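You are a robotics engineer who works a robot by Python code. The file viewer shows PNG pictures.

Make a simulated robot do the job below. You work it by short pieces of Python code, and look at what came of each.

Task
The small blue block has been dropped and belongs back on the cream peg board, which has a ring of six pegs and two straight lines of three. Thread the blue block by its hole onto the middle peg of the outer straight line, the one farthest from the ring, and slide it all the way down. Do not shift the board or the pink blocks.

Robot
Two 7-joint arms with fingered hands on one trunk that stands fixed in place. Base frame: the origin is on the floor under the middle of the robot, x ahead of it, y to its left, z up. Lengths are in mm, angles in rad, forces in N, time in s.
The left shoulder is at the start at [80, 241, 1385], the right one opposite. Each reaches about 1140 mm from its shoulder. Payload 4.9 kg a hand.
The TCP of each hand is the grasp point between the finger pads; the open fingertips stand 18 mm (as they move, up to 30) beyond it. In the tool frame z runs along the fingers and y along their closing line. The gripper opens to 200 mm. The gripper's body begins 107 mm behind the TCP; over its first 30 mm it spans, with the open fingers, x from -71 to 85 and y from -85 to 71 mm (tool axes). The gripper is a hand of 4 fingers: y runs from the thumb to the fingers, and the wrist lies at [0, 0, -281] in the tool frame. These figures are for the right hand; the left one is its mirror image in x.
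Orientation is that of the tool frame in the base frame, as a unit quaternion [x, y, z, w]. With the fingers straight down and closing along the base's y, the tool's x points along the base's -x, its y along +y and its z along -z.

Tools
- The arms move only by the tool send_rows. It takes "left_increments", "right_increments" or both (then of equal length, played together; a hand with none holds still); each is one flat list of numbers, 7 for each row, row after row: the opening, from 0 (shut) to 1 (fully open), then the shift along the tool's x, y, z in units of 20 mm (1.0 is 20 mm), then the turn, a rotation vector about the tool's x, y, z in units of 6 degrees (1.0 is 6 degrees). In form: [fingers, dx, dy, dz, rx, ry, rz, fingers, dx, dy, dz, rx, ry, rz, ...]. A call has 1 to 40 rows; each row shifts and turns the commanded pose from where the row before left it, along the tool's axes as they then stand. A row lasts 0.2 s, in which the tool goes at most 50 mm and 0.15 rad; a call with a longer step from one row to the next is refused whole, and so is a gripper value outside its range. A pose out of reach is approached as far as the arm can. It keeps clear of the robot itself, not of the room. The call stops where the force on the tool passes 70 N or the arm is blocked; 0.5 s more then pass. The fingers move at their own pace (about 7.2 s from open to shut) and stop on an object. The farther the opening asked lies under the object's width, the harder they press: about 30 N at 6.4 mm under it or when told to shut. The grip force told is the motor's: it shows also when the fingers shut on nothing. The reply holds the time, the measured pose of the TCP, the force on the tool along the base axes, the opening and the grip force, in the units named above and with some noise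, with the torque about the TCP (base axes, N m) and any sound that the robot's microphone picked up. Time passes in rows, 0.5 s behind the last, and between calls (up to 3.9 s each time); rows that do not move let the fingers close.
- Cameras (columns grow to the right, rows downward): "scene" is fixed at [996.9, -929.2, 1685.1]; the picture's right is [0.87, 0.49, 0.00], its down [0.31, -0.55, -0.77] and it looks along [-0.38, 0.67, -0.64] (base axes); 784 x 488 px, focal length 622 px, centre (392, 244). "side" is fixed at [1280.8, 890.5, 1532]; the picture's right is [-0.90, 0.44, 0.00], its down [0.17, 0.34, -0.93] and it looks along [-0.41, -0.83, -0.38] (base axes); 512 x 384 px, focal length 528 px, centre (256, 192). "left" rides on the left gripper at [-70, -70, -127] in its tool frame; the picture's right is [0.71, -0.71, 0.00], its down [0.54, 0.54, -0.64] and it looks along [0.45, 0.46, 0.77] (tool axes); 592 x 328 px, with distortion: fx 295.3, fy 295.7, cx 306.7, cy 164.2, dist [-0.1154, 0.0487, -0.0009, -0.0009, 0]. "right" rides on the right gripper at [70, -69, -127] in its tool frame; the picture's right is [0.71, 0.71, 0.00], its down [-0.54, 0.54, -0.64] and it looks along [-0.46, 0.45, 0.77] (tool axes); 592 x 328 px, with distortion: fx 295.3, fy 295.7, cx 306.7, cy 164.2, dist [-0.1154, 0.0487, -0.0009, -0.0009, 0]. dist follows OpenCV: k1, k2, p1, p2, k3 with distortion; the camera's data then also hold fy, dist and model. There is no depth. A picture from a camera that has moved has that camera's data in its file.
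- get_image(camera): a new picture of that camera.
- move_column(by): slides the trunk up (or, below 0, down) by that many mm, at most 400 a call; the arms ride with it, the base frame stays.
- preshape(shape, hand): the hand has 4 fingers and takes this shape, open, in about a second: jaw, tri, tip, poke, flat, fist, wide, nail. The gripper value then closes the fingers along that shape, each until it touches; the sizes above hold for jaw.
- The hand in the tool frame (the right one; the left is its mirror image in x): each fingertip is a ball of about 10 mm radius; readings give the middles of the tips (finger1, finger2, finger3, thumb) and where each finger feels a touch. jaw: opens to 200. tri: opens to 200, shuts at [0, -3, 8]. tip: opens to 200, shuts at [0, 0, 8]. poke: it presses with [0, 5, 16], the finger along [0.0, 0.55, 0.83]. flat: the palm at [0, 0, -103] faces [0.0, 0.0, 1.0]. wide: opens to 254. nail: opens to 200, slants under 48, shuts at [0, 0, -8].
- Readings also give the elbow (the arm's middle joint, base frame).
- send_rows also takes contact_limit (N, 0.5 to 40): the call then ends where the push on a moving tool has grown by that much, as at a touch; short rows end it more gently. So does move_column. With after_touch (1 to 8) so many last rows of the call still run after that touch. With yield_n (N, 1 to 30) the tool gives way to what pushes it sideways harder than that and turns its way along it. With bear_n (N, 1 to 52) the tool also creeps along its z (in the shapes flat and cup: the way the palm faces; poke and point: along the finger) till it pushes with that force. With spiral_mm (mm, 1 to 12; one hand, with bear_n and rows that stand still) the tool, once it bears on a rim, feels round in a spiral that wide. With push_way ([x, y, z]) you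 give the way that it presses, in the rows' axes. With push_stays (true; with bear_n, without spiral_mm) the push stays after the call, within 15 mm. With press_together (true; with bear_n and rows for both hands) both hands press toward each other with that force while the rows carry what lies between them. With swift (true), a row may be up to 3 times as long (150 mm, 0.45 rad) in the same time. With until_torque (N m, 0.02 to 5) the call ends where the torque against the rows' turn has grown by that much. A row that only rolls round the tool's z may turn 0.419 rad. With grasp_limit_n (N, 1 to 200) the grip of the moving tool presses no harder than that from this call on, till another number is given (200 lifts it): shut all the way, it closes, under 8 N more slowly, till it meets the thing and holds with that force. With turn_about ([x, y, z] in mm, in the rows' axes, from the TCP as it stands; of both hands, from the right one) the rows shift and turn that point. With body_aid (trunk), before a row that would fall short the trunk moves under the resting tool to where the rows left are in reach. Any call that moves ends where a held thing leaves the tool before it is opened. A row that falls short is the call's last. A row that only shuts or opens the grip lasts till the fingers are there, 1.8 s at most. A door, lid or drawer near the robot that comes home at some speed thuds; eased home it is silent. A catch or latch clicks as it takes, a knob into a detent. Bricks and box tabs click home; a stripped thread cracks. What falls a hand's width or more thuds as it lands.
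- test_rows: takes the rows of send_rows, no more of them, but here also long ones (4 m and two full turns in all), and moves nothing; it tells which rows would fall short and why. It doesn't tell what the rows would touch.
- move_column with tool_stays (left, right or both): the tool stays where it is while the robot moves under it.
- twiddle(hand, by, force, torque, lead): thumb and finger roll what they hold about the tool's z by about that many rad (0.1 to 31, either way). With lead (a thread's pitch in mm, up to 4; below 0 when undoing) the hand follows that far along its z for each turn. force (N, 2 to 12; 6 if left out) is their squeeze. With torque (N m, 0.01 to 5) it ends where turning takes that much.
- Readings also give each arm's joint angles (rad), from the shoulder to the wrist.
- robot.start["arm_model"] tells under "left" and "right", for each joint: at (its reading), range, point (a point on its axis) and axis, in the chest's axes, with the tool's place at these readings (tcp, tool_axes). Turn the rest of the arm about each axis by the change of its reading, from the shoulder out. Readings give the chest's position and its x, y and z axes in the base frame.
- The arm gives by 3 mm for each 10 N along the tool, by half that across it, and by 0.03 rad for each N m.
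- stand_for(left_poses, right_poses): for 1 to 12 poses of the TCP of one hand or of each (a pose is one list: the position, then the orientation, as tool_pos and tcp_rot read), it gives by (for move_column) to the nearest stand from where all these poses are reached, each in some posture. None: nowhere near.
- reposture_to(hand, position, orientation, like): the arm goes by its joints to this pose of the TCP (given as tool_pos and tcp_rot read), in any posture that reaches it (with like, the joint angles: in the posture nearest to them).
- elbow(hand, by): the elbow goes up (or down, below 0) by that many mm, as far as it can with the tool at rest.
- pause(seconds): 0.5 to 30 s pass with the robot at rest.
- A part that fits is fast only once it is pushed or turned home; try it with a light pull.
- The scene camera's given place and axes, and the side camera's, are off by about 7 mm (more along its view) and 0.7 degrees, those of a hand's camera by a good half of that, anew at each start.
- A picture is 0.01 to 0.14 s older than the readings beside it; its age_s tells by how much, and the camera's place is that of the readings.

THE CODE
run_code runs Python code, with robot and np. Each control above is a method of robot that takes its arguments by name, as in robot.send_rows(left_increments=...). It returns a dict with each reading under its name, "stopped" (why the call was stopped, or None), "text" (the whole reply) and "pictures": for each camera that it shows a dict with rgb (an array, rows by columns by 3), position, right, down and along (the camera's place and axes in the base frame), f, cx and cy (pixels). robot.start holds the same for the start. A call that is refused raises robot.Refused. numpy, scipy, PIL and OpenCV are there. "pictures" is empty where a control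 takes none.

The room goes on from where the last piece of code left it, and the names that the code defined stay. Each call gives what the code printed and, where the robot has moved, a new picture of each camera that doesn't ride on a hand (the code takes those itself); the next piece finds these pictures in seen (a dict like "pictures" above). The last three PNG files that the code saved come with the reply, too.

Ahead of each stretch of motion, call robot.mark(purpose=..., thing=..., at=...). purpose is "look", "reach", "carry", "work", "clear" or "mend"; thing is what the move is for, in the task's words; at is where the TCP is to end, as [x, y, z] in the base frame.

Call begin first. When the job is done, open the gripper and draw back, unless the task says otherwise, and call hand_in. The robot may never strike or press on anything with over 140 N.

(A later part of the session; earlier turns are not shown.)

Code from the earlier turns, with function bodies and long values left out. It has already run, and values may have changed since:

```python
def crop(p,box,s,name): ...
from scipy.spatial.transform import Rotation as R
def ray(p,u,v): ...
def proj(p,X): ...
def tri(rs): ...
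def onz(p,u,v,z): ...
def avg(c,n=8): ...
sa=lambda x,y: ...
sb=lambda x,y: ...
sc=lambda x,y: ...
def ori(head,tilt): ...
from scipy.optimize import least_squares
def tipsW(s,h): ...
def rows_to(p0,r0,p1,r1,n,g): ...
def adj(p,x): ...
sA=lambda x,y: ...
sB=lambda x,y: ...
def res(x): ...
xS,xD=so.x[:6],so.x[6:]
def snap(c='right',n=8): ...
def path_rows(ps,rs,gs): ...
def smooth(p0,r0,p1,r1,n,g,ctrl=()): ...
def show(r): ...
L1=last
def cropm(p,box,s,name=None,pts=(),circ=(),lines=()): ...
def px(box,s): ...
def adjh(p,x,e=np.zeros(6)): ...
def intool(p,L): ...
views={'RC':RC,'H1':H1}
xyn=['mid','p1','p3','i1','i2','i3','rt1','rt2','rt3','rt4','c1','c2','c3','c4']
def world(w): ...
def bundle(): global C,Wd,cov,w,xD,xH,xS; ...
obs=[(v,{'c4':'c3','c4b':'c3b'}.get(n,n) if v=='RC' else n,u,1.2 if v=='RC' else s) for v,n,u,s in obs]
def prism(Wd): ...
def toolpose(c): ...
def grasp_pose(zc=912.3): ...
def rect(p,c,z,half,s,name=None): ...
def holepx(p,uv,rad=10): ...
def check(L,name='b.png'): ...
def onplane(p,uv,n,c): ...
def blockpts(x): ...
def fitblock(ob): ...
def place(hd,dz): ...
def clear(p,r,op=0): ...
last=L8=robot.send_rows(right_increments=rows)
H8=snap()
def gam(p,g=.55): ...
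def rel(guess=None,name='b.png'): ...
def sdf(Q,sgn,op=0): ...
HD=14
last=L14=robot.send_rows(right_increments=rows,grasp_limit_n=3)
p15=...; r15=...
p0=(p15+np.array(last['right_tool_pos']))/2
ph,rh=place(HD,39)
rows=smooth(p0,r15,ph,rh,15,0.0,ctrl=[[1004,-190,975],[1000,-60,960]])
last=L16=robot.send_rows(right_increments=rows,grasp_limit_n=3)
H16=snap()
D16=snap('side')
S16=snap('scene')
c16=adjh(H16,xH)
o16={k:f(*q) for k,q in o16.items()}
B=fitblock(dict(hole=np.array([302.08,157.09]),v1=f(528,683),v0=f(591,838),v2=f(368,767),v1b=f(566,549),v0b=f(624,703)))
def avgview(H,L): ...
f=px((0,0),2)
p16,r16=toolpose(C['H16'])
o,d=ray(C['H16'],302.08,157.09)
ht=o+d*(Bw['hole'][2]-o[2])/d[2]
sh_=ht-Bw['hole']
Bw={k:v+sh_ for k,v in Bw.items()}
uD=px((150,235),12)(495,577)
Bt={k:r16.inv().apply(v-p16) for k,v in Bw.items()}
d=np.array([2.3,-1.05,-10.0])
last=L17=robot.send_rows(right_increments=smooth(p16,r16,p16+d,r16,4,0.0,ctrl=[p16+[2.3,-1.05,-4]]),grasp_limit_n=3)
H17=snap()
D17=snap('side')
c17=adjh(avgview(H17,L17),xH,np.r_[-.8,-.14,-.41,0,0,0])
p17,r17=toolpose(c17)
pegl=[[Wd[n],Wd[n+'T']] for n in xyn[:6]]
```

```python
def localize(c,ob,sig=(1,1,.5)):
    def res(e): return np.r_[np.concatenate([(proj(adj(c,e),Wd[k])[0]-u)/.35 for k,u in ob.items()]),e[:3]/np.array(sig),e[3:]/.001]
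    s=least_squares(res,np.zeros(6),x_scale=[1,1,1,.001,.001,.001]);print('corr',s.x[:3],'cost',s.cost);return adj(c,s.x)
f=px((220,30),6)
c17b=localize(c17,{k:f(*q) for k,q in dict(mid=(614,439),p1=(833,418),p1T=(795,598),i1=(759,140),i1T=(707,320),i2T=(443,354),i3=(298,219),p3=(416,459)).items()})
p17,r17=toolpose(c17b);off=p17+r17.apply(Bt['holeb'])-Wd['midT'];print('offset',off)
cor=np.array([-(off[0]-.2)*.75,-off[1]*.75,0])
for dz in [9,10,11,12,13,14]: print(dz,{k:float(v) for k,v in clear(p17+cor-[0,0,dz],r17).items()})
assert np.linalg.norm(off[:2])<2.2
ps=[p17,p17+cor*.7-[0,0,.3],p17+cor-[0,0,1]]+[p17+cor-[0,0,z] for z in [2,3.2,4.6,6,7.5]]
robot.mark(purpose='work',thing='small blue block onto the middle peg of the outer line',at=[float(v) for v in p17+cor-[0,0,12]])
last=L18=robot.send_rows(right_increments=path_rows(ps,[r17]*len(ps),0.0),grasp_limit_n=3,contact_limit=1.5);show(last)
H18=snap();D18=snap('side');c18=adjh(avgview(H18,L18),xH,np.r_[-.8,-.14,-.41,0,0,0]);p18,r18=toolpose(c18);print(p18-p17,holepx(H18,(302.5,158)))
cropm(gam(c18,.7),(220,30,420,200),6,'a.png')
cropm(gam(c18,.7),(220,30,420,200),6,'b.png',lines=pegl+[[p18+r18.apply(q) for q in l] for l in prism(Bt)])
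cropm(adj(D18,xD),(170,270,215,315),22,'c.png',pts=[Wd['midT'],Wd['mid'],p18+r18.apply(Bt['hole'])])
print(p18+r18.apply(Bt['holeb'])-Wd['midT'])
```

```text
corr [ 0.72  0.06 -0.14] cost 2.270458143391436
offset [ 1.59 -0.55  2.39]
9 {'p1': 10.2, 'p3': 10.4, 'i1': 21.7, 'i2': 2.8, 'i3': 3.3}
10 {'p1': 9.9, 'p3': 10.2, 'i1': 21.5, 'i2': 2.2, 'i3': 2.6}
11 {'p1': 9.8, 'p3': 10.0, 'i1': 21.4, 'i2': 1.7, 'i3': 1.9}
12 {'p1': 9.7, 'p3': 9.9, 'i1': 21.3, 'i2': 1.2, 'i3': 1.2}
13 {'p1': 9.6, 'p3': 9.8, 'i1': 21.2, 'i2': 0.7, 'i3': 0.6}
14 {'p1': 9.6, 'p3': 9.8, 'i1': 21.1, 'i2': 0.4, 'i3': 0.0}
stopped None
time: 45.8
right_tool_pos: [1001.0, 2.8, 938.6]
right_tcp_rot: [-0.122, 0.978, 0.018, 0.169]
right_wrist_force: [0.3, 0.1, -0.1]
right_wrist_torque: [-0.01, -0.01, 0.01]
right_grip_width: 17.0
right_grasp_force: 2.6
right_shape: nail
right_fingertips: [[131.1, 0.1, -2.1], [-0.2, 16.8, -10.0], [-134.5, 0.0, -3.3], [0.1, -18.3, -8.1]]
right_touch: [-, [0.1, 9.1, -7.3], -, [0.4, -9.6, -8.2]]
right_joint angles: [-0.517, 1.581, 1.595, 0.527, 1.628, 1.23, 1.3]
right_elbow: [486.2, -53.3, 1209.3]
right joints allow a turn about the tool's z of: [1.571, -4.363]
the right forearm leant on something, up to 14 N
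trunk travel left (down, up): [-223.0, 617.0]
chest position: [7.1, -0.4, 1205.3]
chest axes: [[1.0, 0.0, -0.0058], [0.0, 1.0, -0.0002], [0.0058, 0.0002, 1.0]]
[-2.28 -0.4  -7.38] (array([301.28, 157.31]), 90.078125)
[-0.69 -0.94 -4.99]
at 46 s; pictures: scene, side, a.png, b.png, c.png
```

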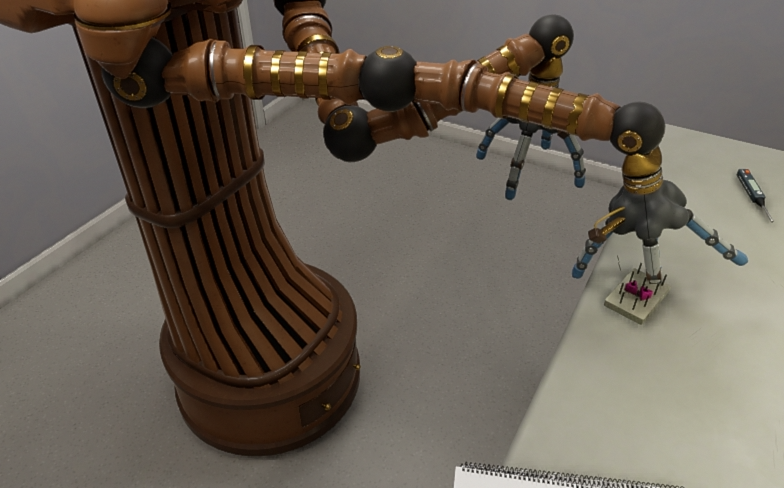

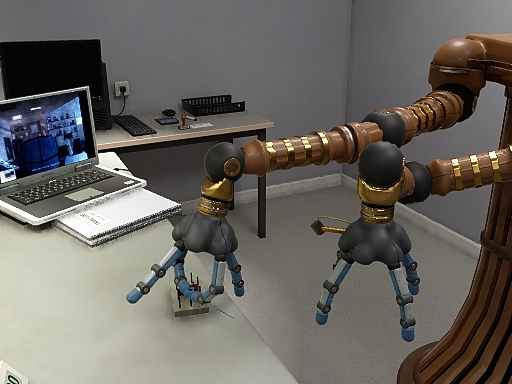

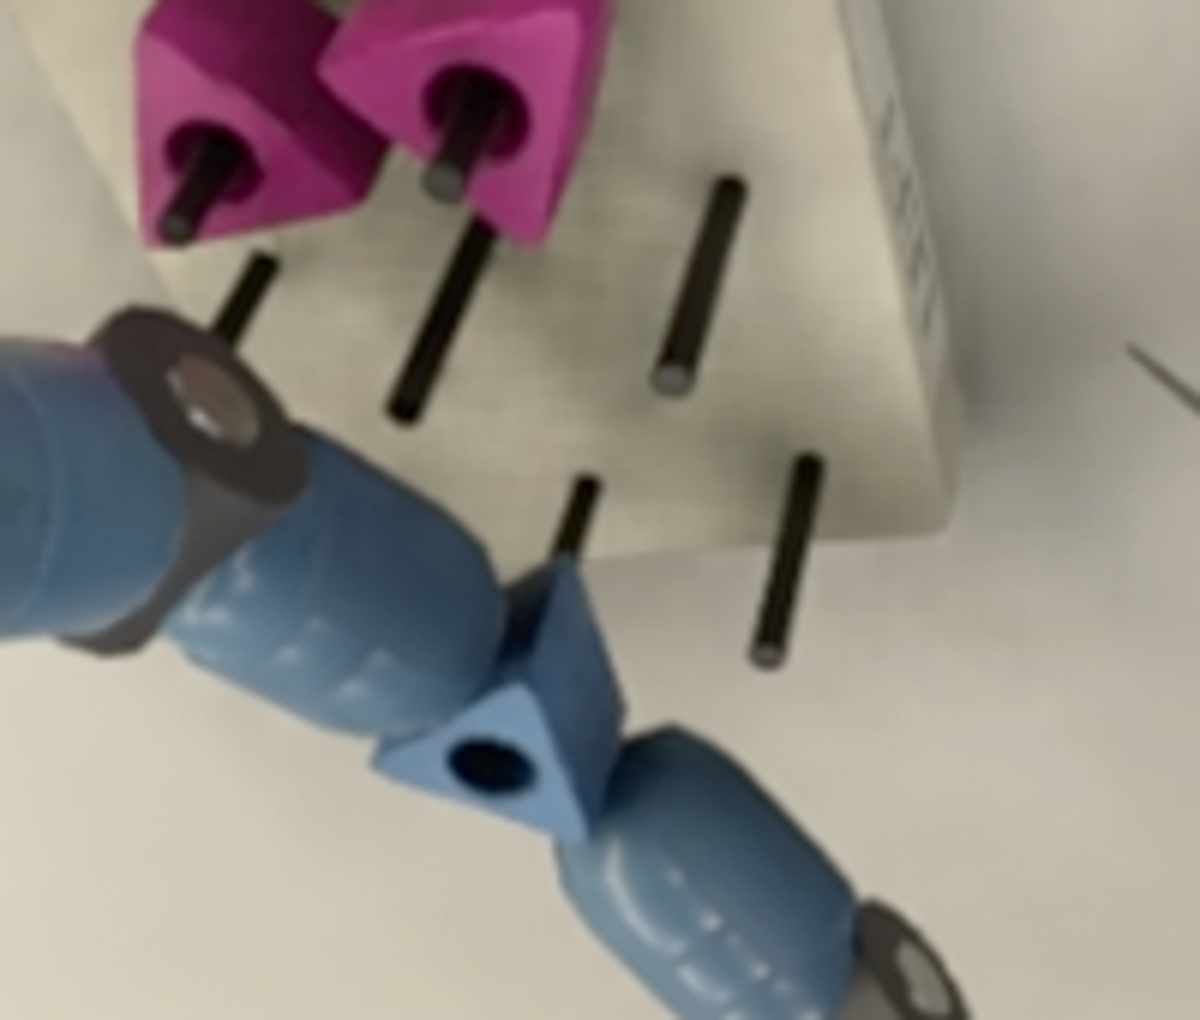

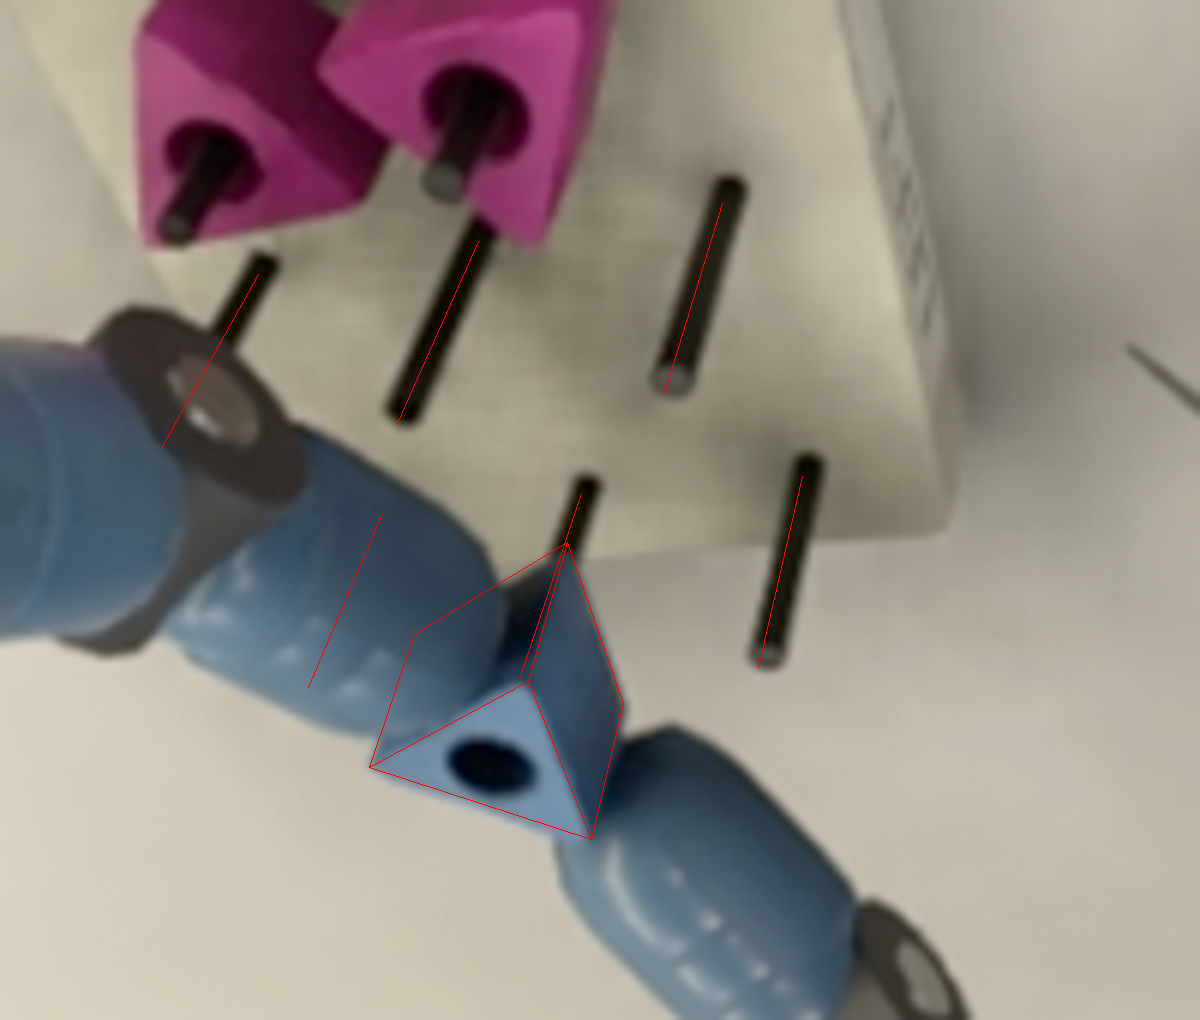

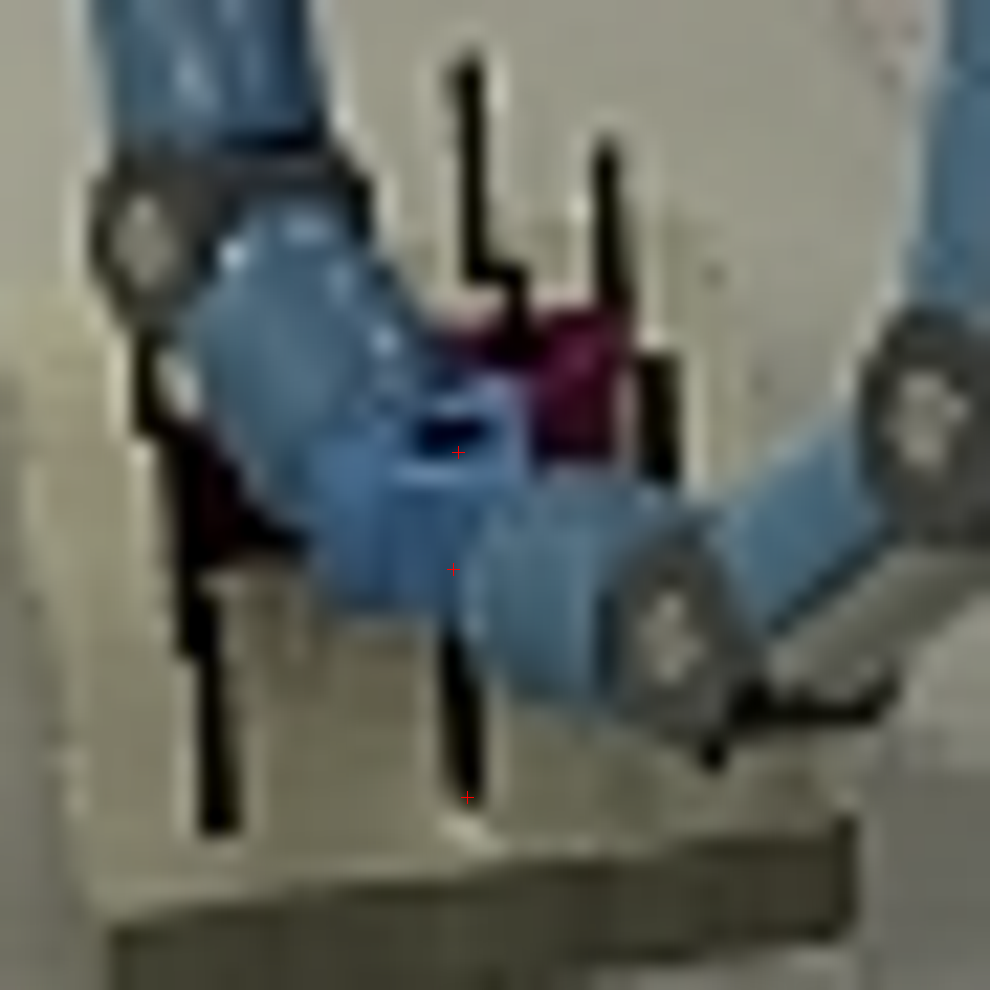

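```python
for nm,L in [('1',L1),('14',L14),('16',L16),('17',L17),('18',L18)]:
    print(nm,L['left_tool_pos'],L['left_elbow'],L['left_joint angles'],L['right_elbow'])
print(L18['text'])
S18=snap('scene')
cropm(S18,(270,0,670,260),3,'a.png');cropm(D18,(190,50,512,260),4,'b.png')
cropm(snap('left',2),(0,0,592,328),2,'c.png')
def fk(h,q,L):
    m=robot.start['arm_model'][h];pts=np.array(m['point']+[m['tcp']],float);ax=np.array(m['axis'],float)
    for i in range(7):
        r=R.from_rotvec(ax[i]/np.linalg.norm(ax[i])*(q[i]-m['at'][i]));pts[i+1:]=pts[i]+r.apply(pts[i+1:]-pts[i])
        if i<6: ax[i+1:]=r.apply(ax[i+1:])
    return np.array(L['chest position'])+pts@np.array(L['chest axes'])
def segd(a,b,c,d):
    A=np.linspace(a,b,60);Bq=np.linspace(c,d,60);M=np.linalg.norm(A[:,None]-Bq[None],axis=2);i,j=np.unravel_index(M.argmin(),M.shape);return round(M.min(),1),A[i],Bq[j]
for L in [L16,L17,L18]:
    a=fk('right',L['right_joint angles'],L);b=fk('left',L['left_joint angles'],L)
    print('fore-fore',segd(a[3],a[5],b[3],b[5]),'\nupper-upper',segd(a[1],a[3],b[1],b[3]),'\nupper-fore',segd(a[1],a[3],b[3],b[5]))
print(a,b)
```

```text
1 [699.2, 190.7, 953.7] [398.0, -47.1, 1070.6] [-0.826, 1.227, 1.155, 1.752, -1.272, -2.016, 0.787] [514.5, -135.6, 1241.3]
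14 [699.3, 190.8, 953.6] [398.0, -47.1, 1070.6] [-0.826, 1.227, 1.155, 1.751, -1.272, -2.016, 0.787] [510.9, -102.2, 1207.6]
16 [698.7, 191.0, 953.0] [398.0, -47.1, 1070.6] [-0.826, 1.227, 1.155, 1.751, -1.272, -2.016, 0.787] [488.3, -54.1, 1218.5]
17 [698.8, 190.9, 952.9] [398.0, -47.1, 1070.6] [-0.826, 1.227, 1.155, 1.751, -1.272, -2.016, 0.787] [491.3, -62.4, 1210.2]
18 [698.8, 193.2, 953.2] [398.0, -47.1, 1070.6] [-0.824, 1.227, 1.157, 1.752, -1.272, -2.016, 0.787] [486.2, -53.3, 1209.3]
time: 45.8
left_tool_pos: [698.8, 193.2, 953.2]
left_tcp_rot: [-0.001, 1.0, 0.0, -0.002]
left_wrist_force: [-1.0, 0.2, 0.1]
left_wrist_torque: [-0.01, 0.0, 0.02]
left_grip_width: 200.0
left_grasp_force: 0.0
left_shape: jaw
left_fingertips: [[-110.5, -0.1, 7.7], [0.7, 110.1, 8.8], [109.5, 0.0, 8.5], [-0.3, -110.2, 7.5]]
left_joint angles: [-0.824, 1.227, 1.157, 1.752, -1.272, -2.016, 0.787]
left_elbow: [398.0, -47.1, 1070.6]
right_tool_pos: [1001.0, 2.8, 938.6]
right_tcp_rot: [-0.122, 0.978, 0.018, 0.169]
right_wrist_force: [0.3, 0.1, -0.1]
right_wrist_torque: [-0.01, -0.01, 0.01]
right_grip_width: 17.0
right_grasp_force: 2.6
right_shape: nail
right_fingertips: [[131.1, 0.1, -2.1], [-0.2, 16.8, -10.0], [-134.5, 0.0, -3.3], [0.1, -18.3, -8.1]]
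right_touch: [-, [0.1, 9.1, -7.3], -, [0.4, -9.6, -8.2]]
right_joint angles: [-0.517, 1.581, 1.595, 0.527, 1.628, 1.23, 1.3]
right_elbow: [486.2, -53.3, 1209.3]
right joints allow a turn about the tool's z of: [1.571, -4.363]
the right forearm leant on something, up to 14 N
trunk travel left (down, up): [-223.0, 617.0]
chest position: [7.1, -0.4, 1205.3]
chest axes: [[1.0, 0.0, -0.0058], [0.0, 1.0, -0.0002], [0.0058, 0.0002, 1.0]]
fore-fore (np.float64(123.4), array([ 487.09,  -48.96, 1218.33]), array([ 482.3 ,   23.43, 1118.56])) 
upper-upper (np.float64(151.3), array([ 411.25,  -84.35, 1216.  ]), array([ 391.87,  -40.35, 1072.51])) 
upper-fore (np.float64(123.4), array([ 487.09,  -48.96, 1218.33]), array([ 482.3 ,   23.43, 1118.56]))
fore-fore (np.float64(125.4), array([ 492.2 ,  -59.84, 1211.98]), array([ 482.48,   23.15, 1118.47])) 
upper-upper (np.float64(149.7), array([ 415.45,  -93.26, 1210.82]), array([ 397.41,  -45.51, 1070.14])) 
upper-fore (np.float64(125.4), array([ 492.2 ,  -59.84, 1211.98]), array([ 482.48,   23.15, 1118.47]))
fore-fore (np.float64(119.7), array([ 489.58,  -53.88, 1208.69]), array([ 477.78,   20.31, 1115.44])) 
upper-upper (np.float64(145.6), array([ 413.29,  -88.37, 1208.16]), array([ 397.91,  -44.66, 1070.11])) 
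upper-fore (np.float64(119.7), array([ 489.58,  -53.88, 1208.69]), array([ 477.78,   20.31, 1115.44]))
[[  80.54 -238.68 1316.13]
 [  80.41 -238.91 1205.82]
 [ 197.05 -172.63 1206.95]
 [ 489.58  -53.88 1208.69]
 [ 622.08  -13.75 1209.14]
 [ 902.74  -16.57 1207.92]
 [ 925.93  -11.43 1142.07]
 [ 995.72    4.09  943.86]] [[  80.54  243.22 1315.23]
 [  80.4   243.   1204.93]
 [ 166.2   150.2  1159.76]
 [ 397.91  -44.66 1070.11]
 [ 513.76   15.54 1116.21]
 [ 692.44  194.92 1237.25]
 [ 692.6   194.81 1167.24]
 [ 693.19  194.49  956.53]]
at 46 s; pictures: a.png, b.png, c.png
```

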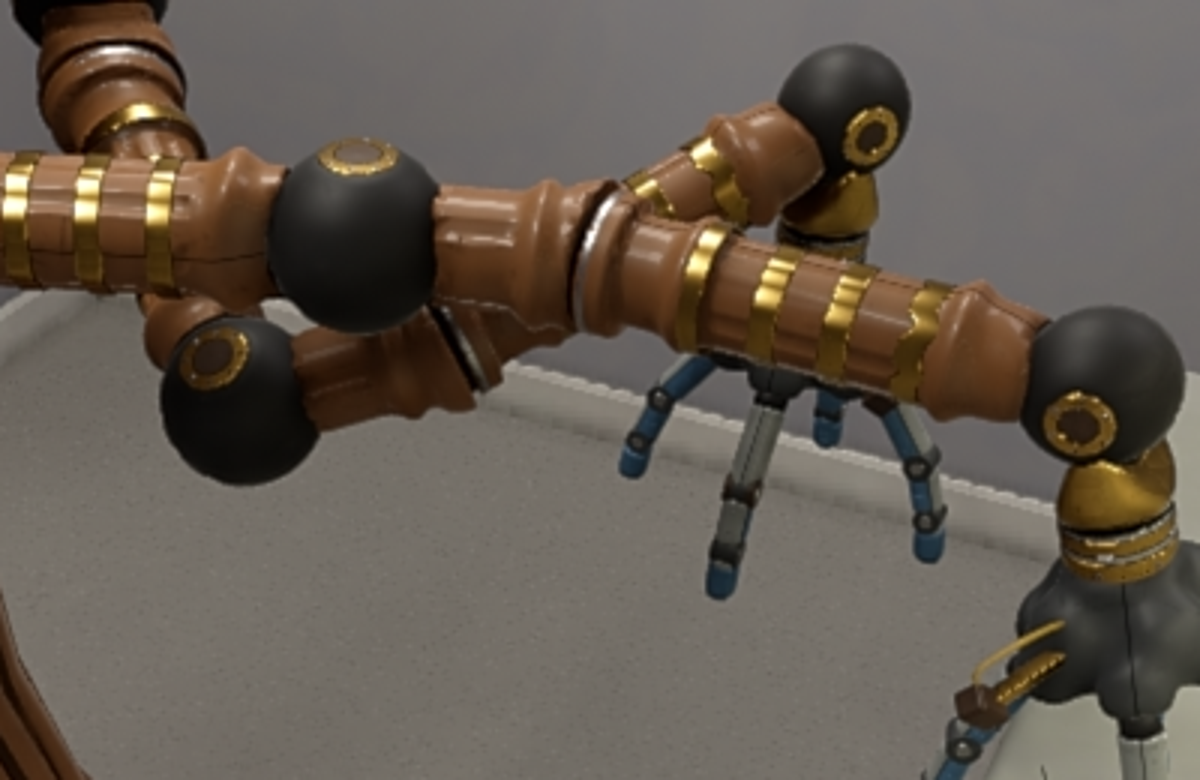

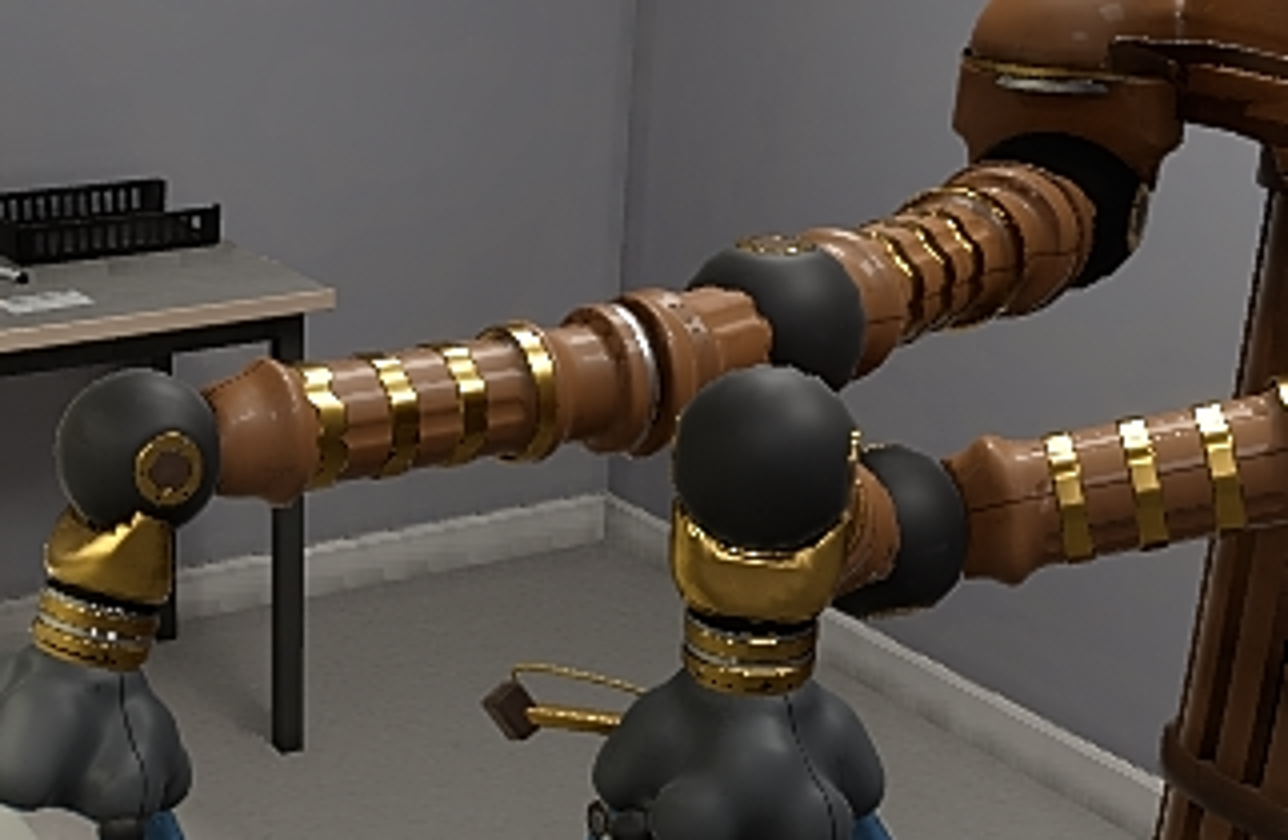

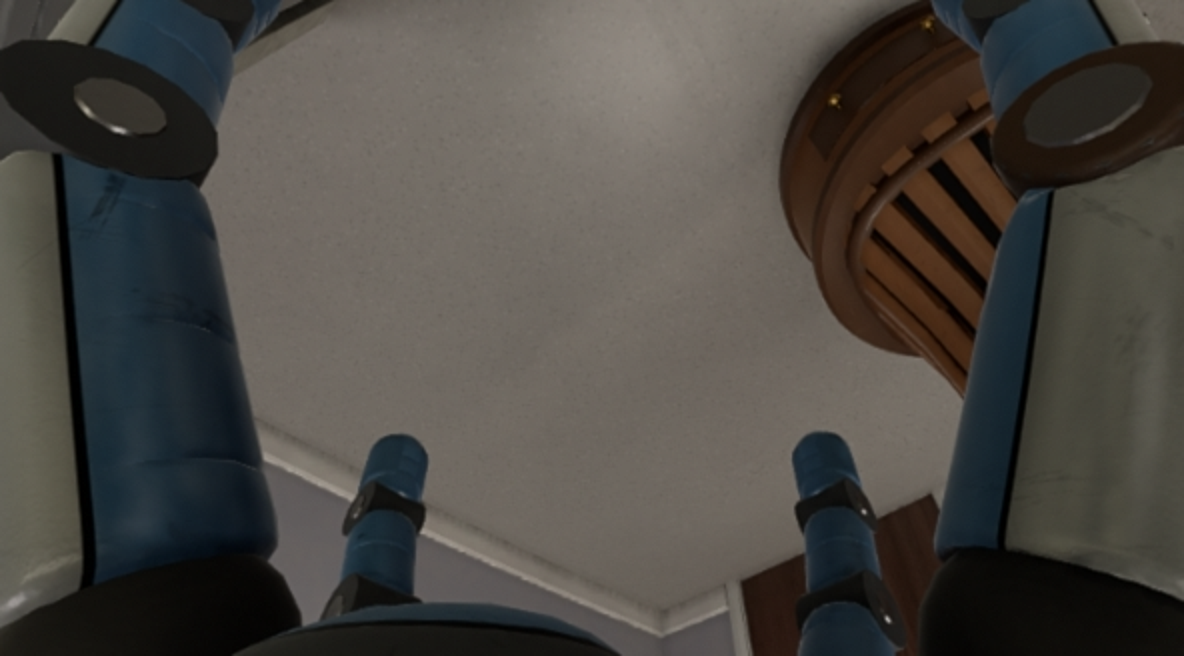

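```python
f=px((220,30),6)
c18b=localize(c18,{k:f(*q) for k,q in dict(mid=(586,486),p1=(808,465),p1T=(767,654),i1=(730,189),i1T=(673,377),i2T=(404,411),i3=(263,266)).items()})
p18,r18=toolpose(c18b);print('offset',p18+r18.apply(Bt['holeb'])-Wd['midT'])
pl=np.array(L18['left_tool_pos']);rl=R.from_quat(L18['left_tcp_rot']);rz=R.from_euler('z',7,degrees=True);sh0=np.array([80.5,243,0])
pl1=sh0+rz.apply(pl-sh0)+[0,0,-20]
robot.mark(purpose='mend',thing='left arm, out of the way of the right elbow',at=[float(v) for v in pl1])
last=L19=robot.send_rows(left_increments=smooth(pl,rl,pl1,rz*rl,7,1.0));print(last['stopped'],last['text'])
def look(L):
    H=snap();Dp=snap('side');c=adjh(avgview(H,L),xH,np.r_[-.8,-.14,-.41,0,0,0]);p,r=toolpose(c);print(p,holepx(H,(302,157.5)))
    cropm(gam(c,.7),(220,30,420,200),6,'a.png')
    cropm(gam(c,.7),(220,30,420,200),6,'b.png',lines=pegl+[[p+r.apply(q) for q in l] for l in prism(Bt)])
    cropm(adj(Dp,xD),(170,270,215,315),22,'c.png',pts=[Wd['midT'],Wd['mid'],Wd['p3'],p+r.apply(Bt['hole'])])
    print('offset',p+r.apply(Bt['holeb'])-Wd['midT']);return H,c
H19,c19=look(L19)
a=fk('right',L19['right_joint angles'],L19);b=fk('left',L19['left_joint angles'],L19);print(segd(a[3],a[5],b[3],b[5]))
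```

```text
corr [0.92 0.63 0.55] cost 5.406103432294194
offset [ 0.23 -0.31 -4.44]
None time: 48.2
left_tool_pos: [699.8, 267.8, 933.5]
left_tcp_rot: [-0.06, 0.998, 0.001, -0.002]
left_wrist_force: [0.1, -1.2, -0.4]
left_wrist_torque: [0.01, -0.02, -0.04]
left_grip_width: 200.0
left_grasp_force: 0.1
left_shape: jaw
left_fingertips: [[-110.5, -0.1, 7.7], [0.7, 110.1, 8.8], [109.5, 0.0, 8.5], [-0.3, -110.2, 7.5]]
left_joint angles: [-0.74, 1.283, 1.267, 1.754, -1.325, -1.911, 0.763]
left_elbow: [427.5, -20.4, 1089.5]
right_tool_pos: [999.9, 4.8, 938.6]
right_tcp_rot: [-0.122, 0.978, 0.017, 0.168]
right_wrist_force: [0.9, -0.9, -0.3]
right_wrist_torque: [0.0, -0.04, 0.02]
right_grip_width: 16.7
right_grasp_force: 2.8
right_shape: nail
right_fingertips: [[131.1, 0.1, -2.1], [0.3, 17.2, -8.2], [-134.5, 0.0, -3.3], [0.1, -18.3, -8.1]]
right_touch: [-, [0.2, 9.1, -7.2], -, [0.2, -10.1, -7.6]]
right_joint angles: [-0.518, 1.58, 1.595, 0.525, 1.628, 1.229, 1.3]
right_elbow: [488.0, -52.5, 1209.8]
left joints allow a turn about the tool's z of: [3.665, -0.175]
the left forearm leant on something, up to 14 N
trunk travel left (down, up): [-223.0, 617.0]
chest position: [7.3, 0.7, 1205.5]
chest axes: [[1.0, 0.0, -0.0059], [0.0, 1.0, -0.0003], [0.0059, 0.0003, 1.0]]
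[1000.23    5.62  937.47] (array([301.68, 157.34]), 88.09375)
offset [-1.62  0.7  -5.24]
(np.float64(127.5), array([ 489.6 ,  -52.37, 1208.4 ]), array([ 462.67,   20.82, 1107.49]))
at 48 s; pictures: scene, side, a.png, b.png, c.png
```

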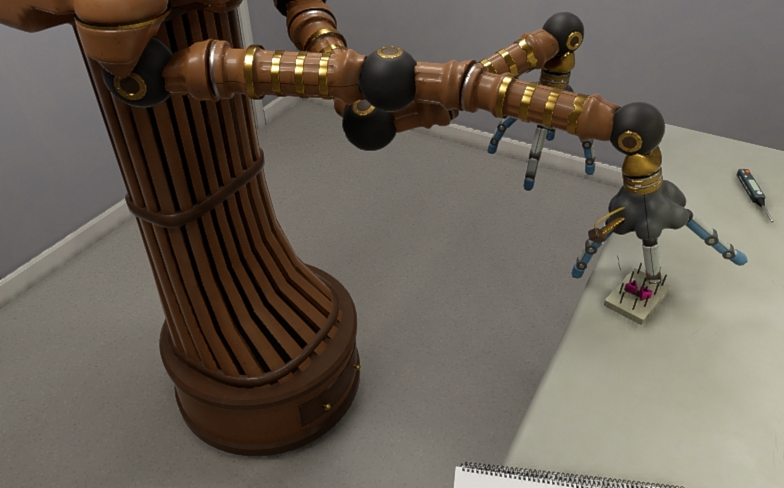

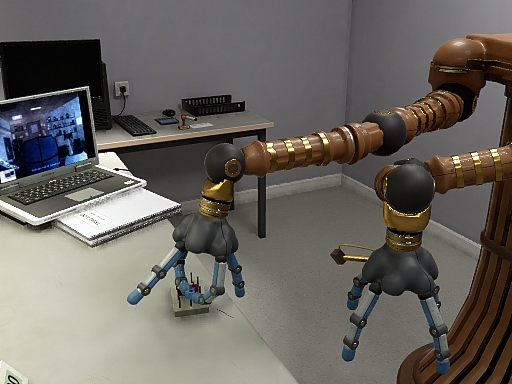

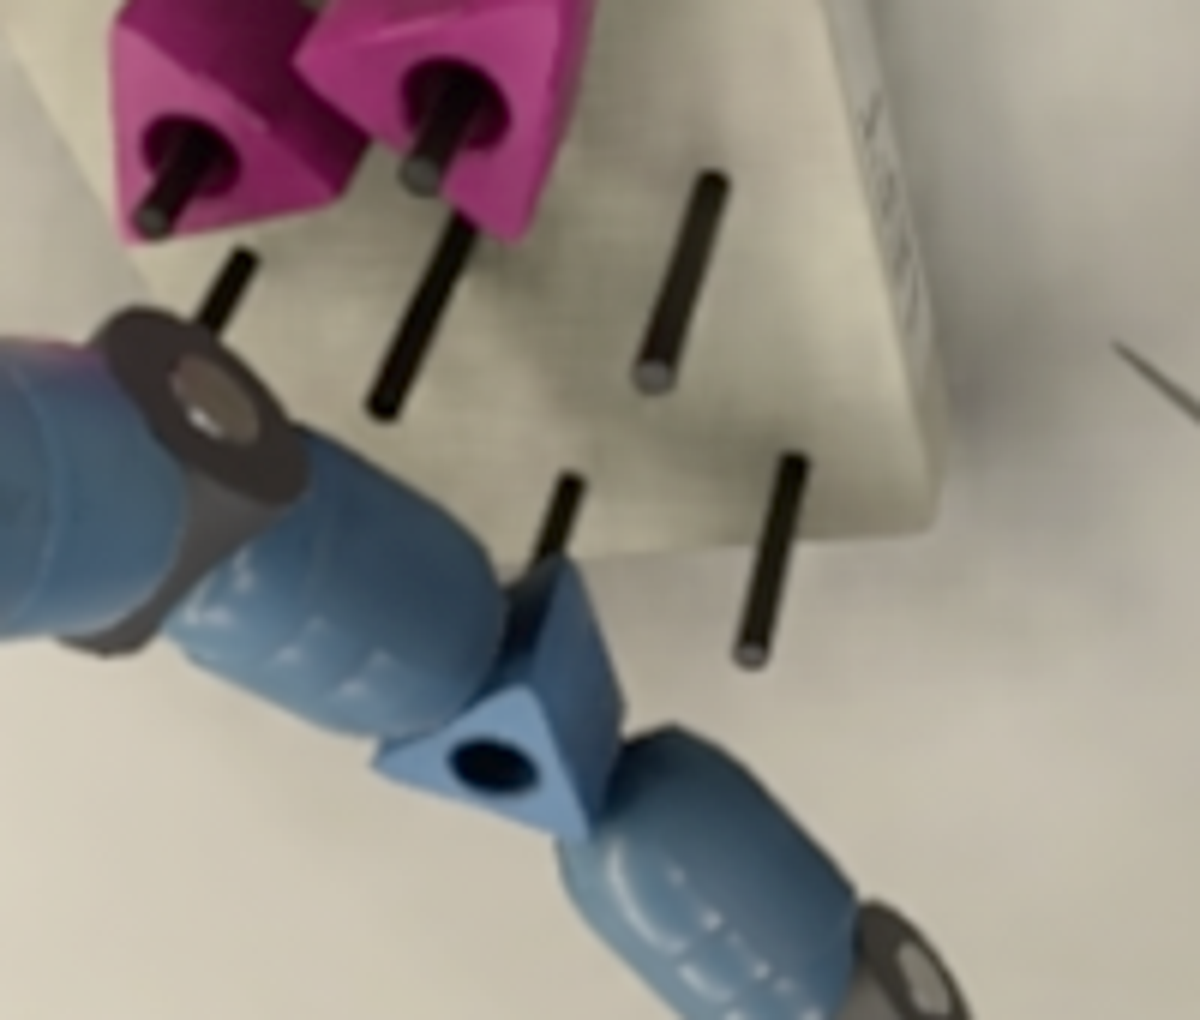

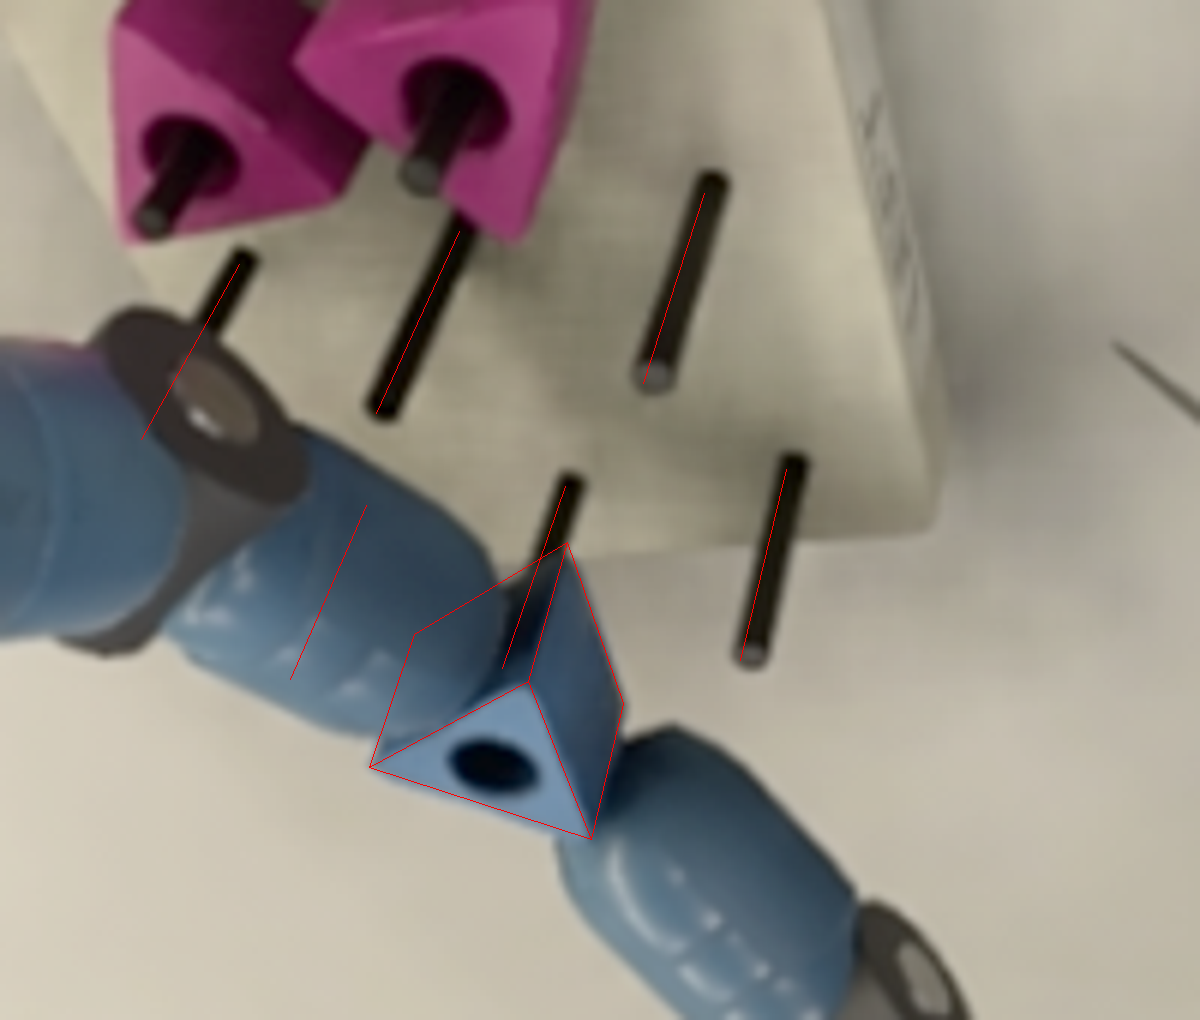

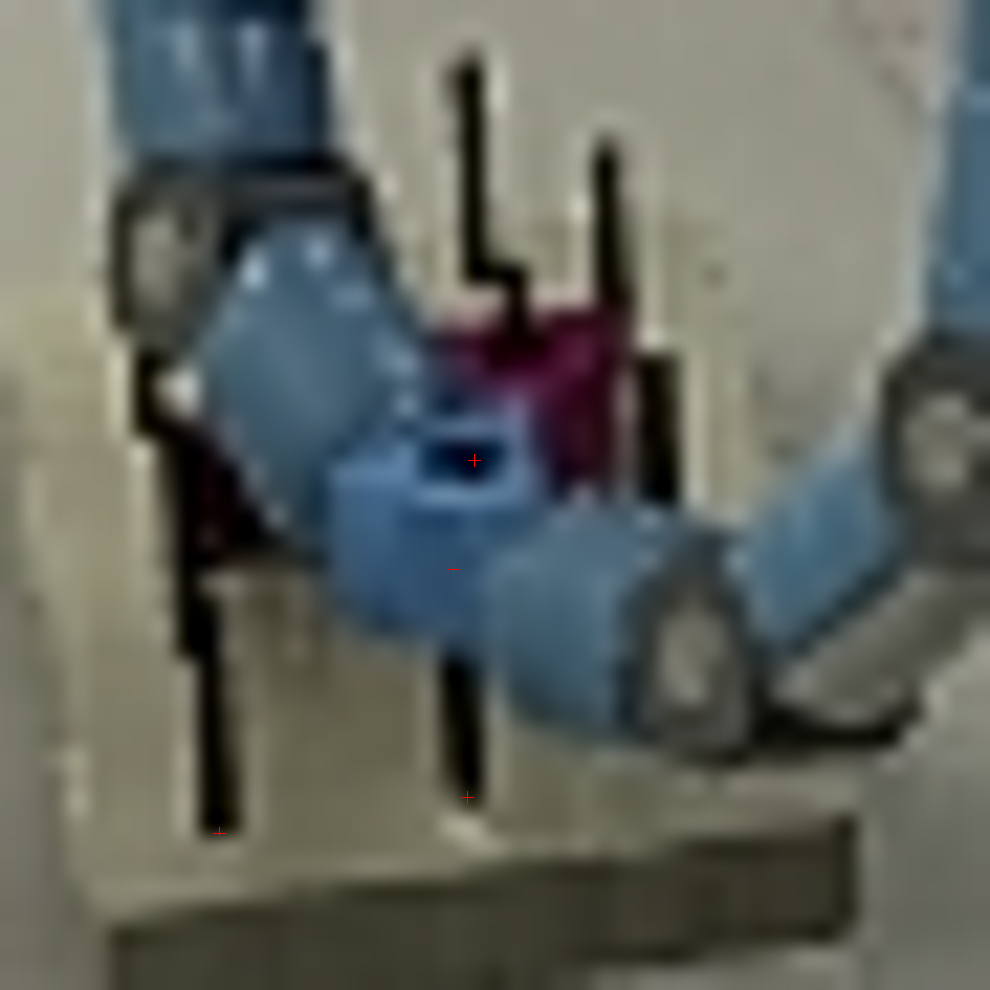

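```python
c19b=localize(c19,{k:f(*q) for k,q in dict(mid=(570,484),p1=(793,464),p1T=(751,654),i1=(712,184),i1T=(654,374),i2T=(383,406),i3=(243,261)).items()})
p19,r19=toolpose(c19b);off=p19+r19.apply(Bt['holeb'])-Wd['midT'];print('offset',off)
cor=np.array([-(off[0]-.4)*.7,-(off[1]-.3)*.7,0]);dz=9.5+off[2];print(cor,dz,clear(p19+cor-[0,0,dz],r19))
ps=[p19,p19+cor*.6-[0,0,.2*dz],p19+cor-[0,0,.45*dz]]+[p19+cor-[0,0,z*dz] for z in [.7,.88,1]]
robot.mark(purpose='work',thing='small blue block onto the middle peg of the outer line',at=[float(v) for v in ps[-1]])
last=L20=robot.send_rows(right_increments=path_rows(ps,[r19]*len(ps),0.0),grasp_limit_n=3,contact_limit=1.5);show(last);print(last['left_tool_pos'])
H20,c20=look(L20)
a=fk('right',L20['right_joint angles'],L20);b=fk('left',L20['left_joint angles'],L20);print(segd(a[3],a[5],b[3],b[5]))
```

```text
corr [ 1.1   0.52 -0.08] cost 5.212887844406417
offset [-0.55  1.2  -5.36]
[ 0.66 -0.63  0.  ] 4.13783376660831 {'p1': np.float64(9.8), 'p3': np.float64(10.0), 'i1': np.float64(20.9), 'i2': np.float64(1.0), 'i3': np.float64(1.7)}
stopped None
time: 49.7
right_tool_pos: [1001.7, 4.5, 933.1]
right_tcp_rot: [-0.122, 0.978, 0.017, 0.168]
right_wrist_force: [-0.1, -0.6, -0.3]
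right_wrist_torque: [-0.01, 0.01, -0.03]
right_grip_width: 16.7
right_grasp_force: 2.7
right_shape: nail
right_fingertips: [[131.1, 0.1, -2.1], [0.3, 17.2, -8.2], [-134.5, 0.0, -3.3], [0.1, -18.3, -8.1]]
right_touch: [-, [0.9, 9.5, -8.5], -, [0.5, -9.2, -8.2]]
right_joint angles: [-0.506, 1.574, 1.595, 0.504, 1.627, 1.223, 1.309]
right_elbow: [491.1, -61.6, 1206.1]
right joints allow a turn about the tool's z of: [1.571, -4.363]
trunk travel left (down, up): [-223.0, 617.0]
chest position: [7.4, 0.6, 1205.5]
chest axes: [[1.0, 0.0, -0.006], [0.0, 1.0, -0.0002], [0.006, 0.0002, 1.0]]
[700.0, 267.7, 933.5]
[1002.4     4.86  932.73] (array([301.75, 157.36]), 86.78125)
offset [ 0.54 -0.06 -9.96]
(np.float64(128.7), array([ 491.9 ,  -57.39, 1205.67]), array([ 458.3 ,   15.76, 1105.26]))
at 50 s; pictures: scene, side, a.png, b.png, c.png
```

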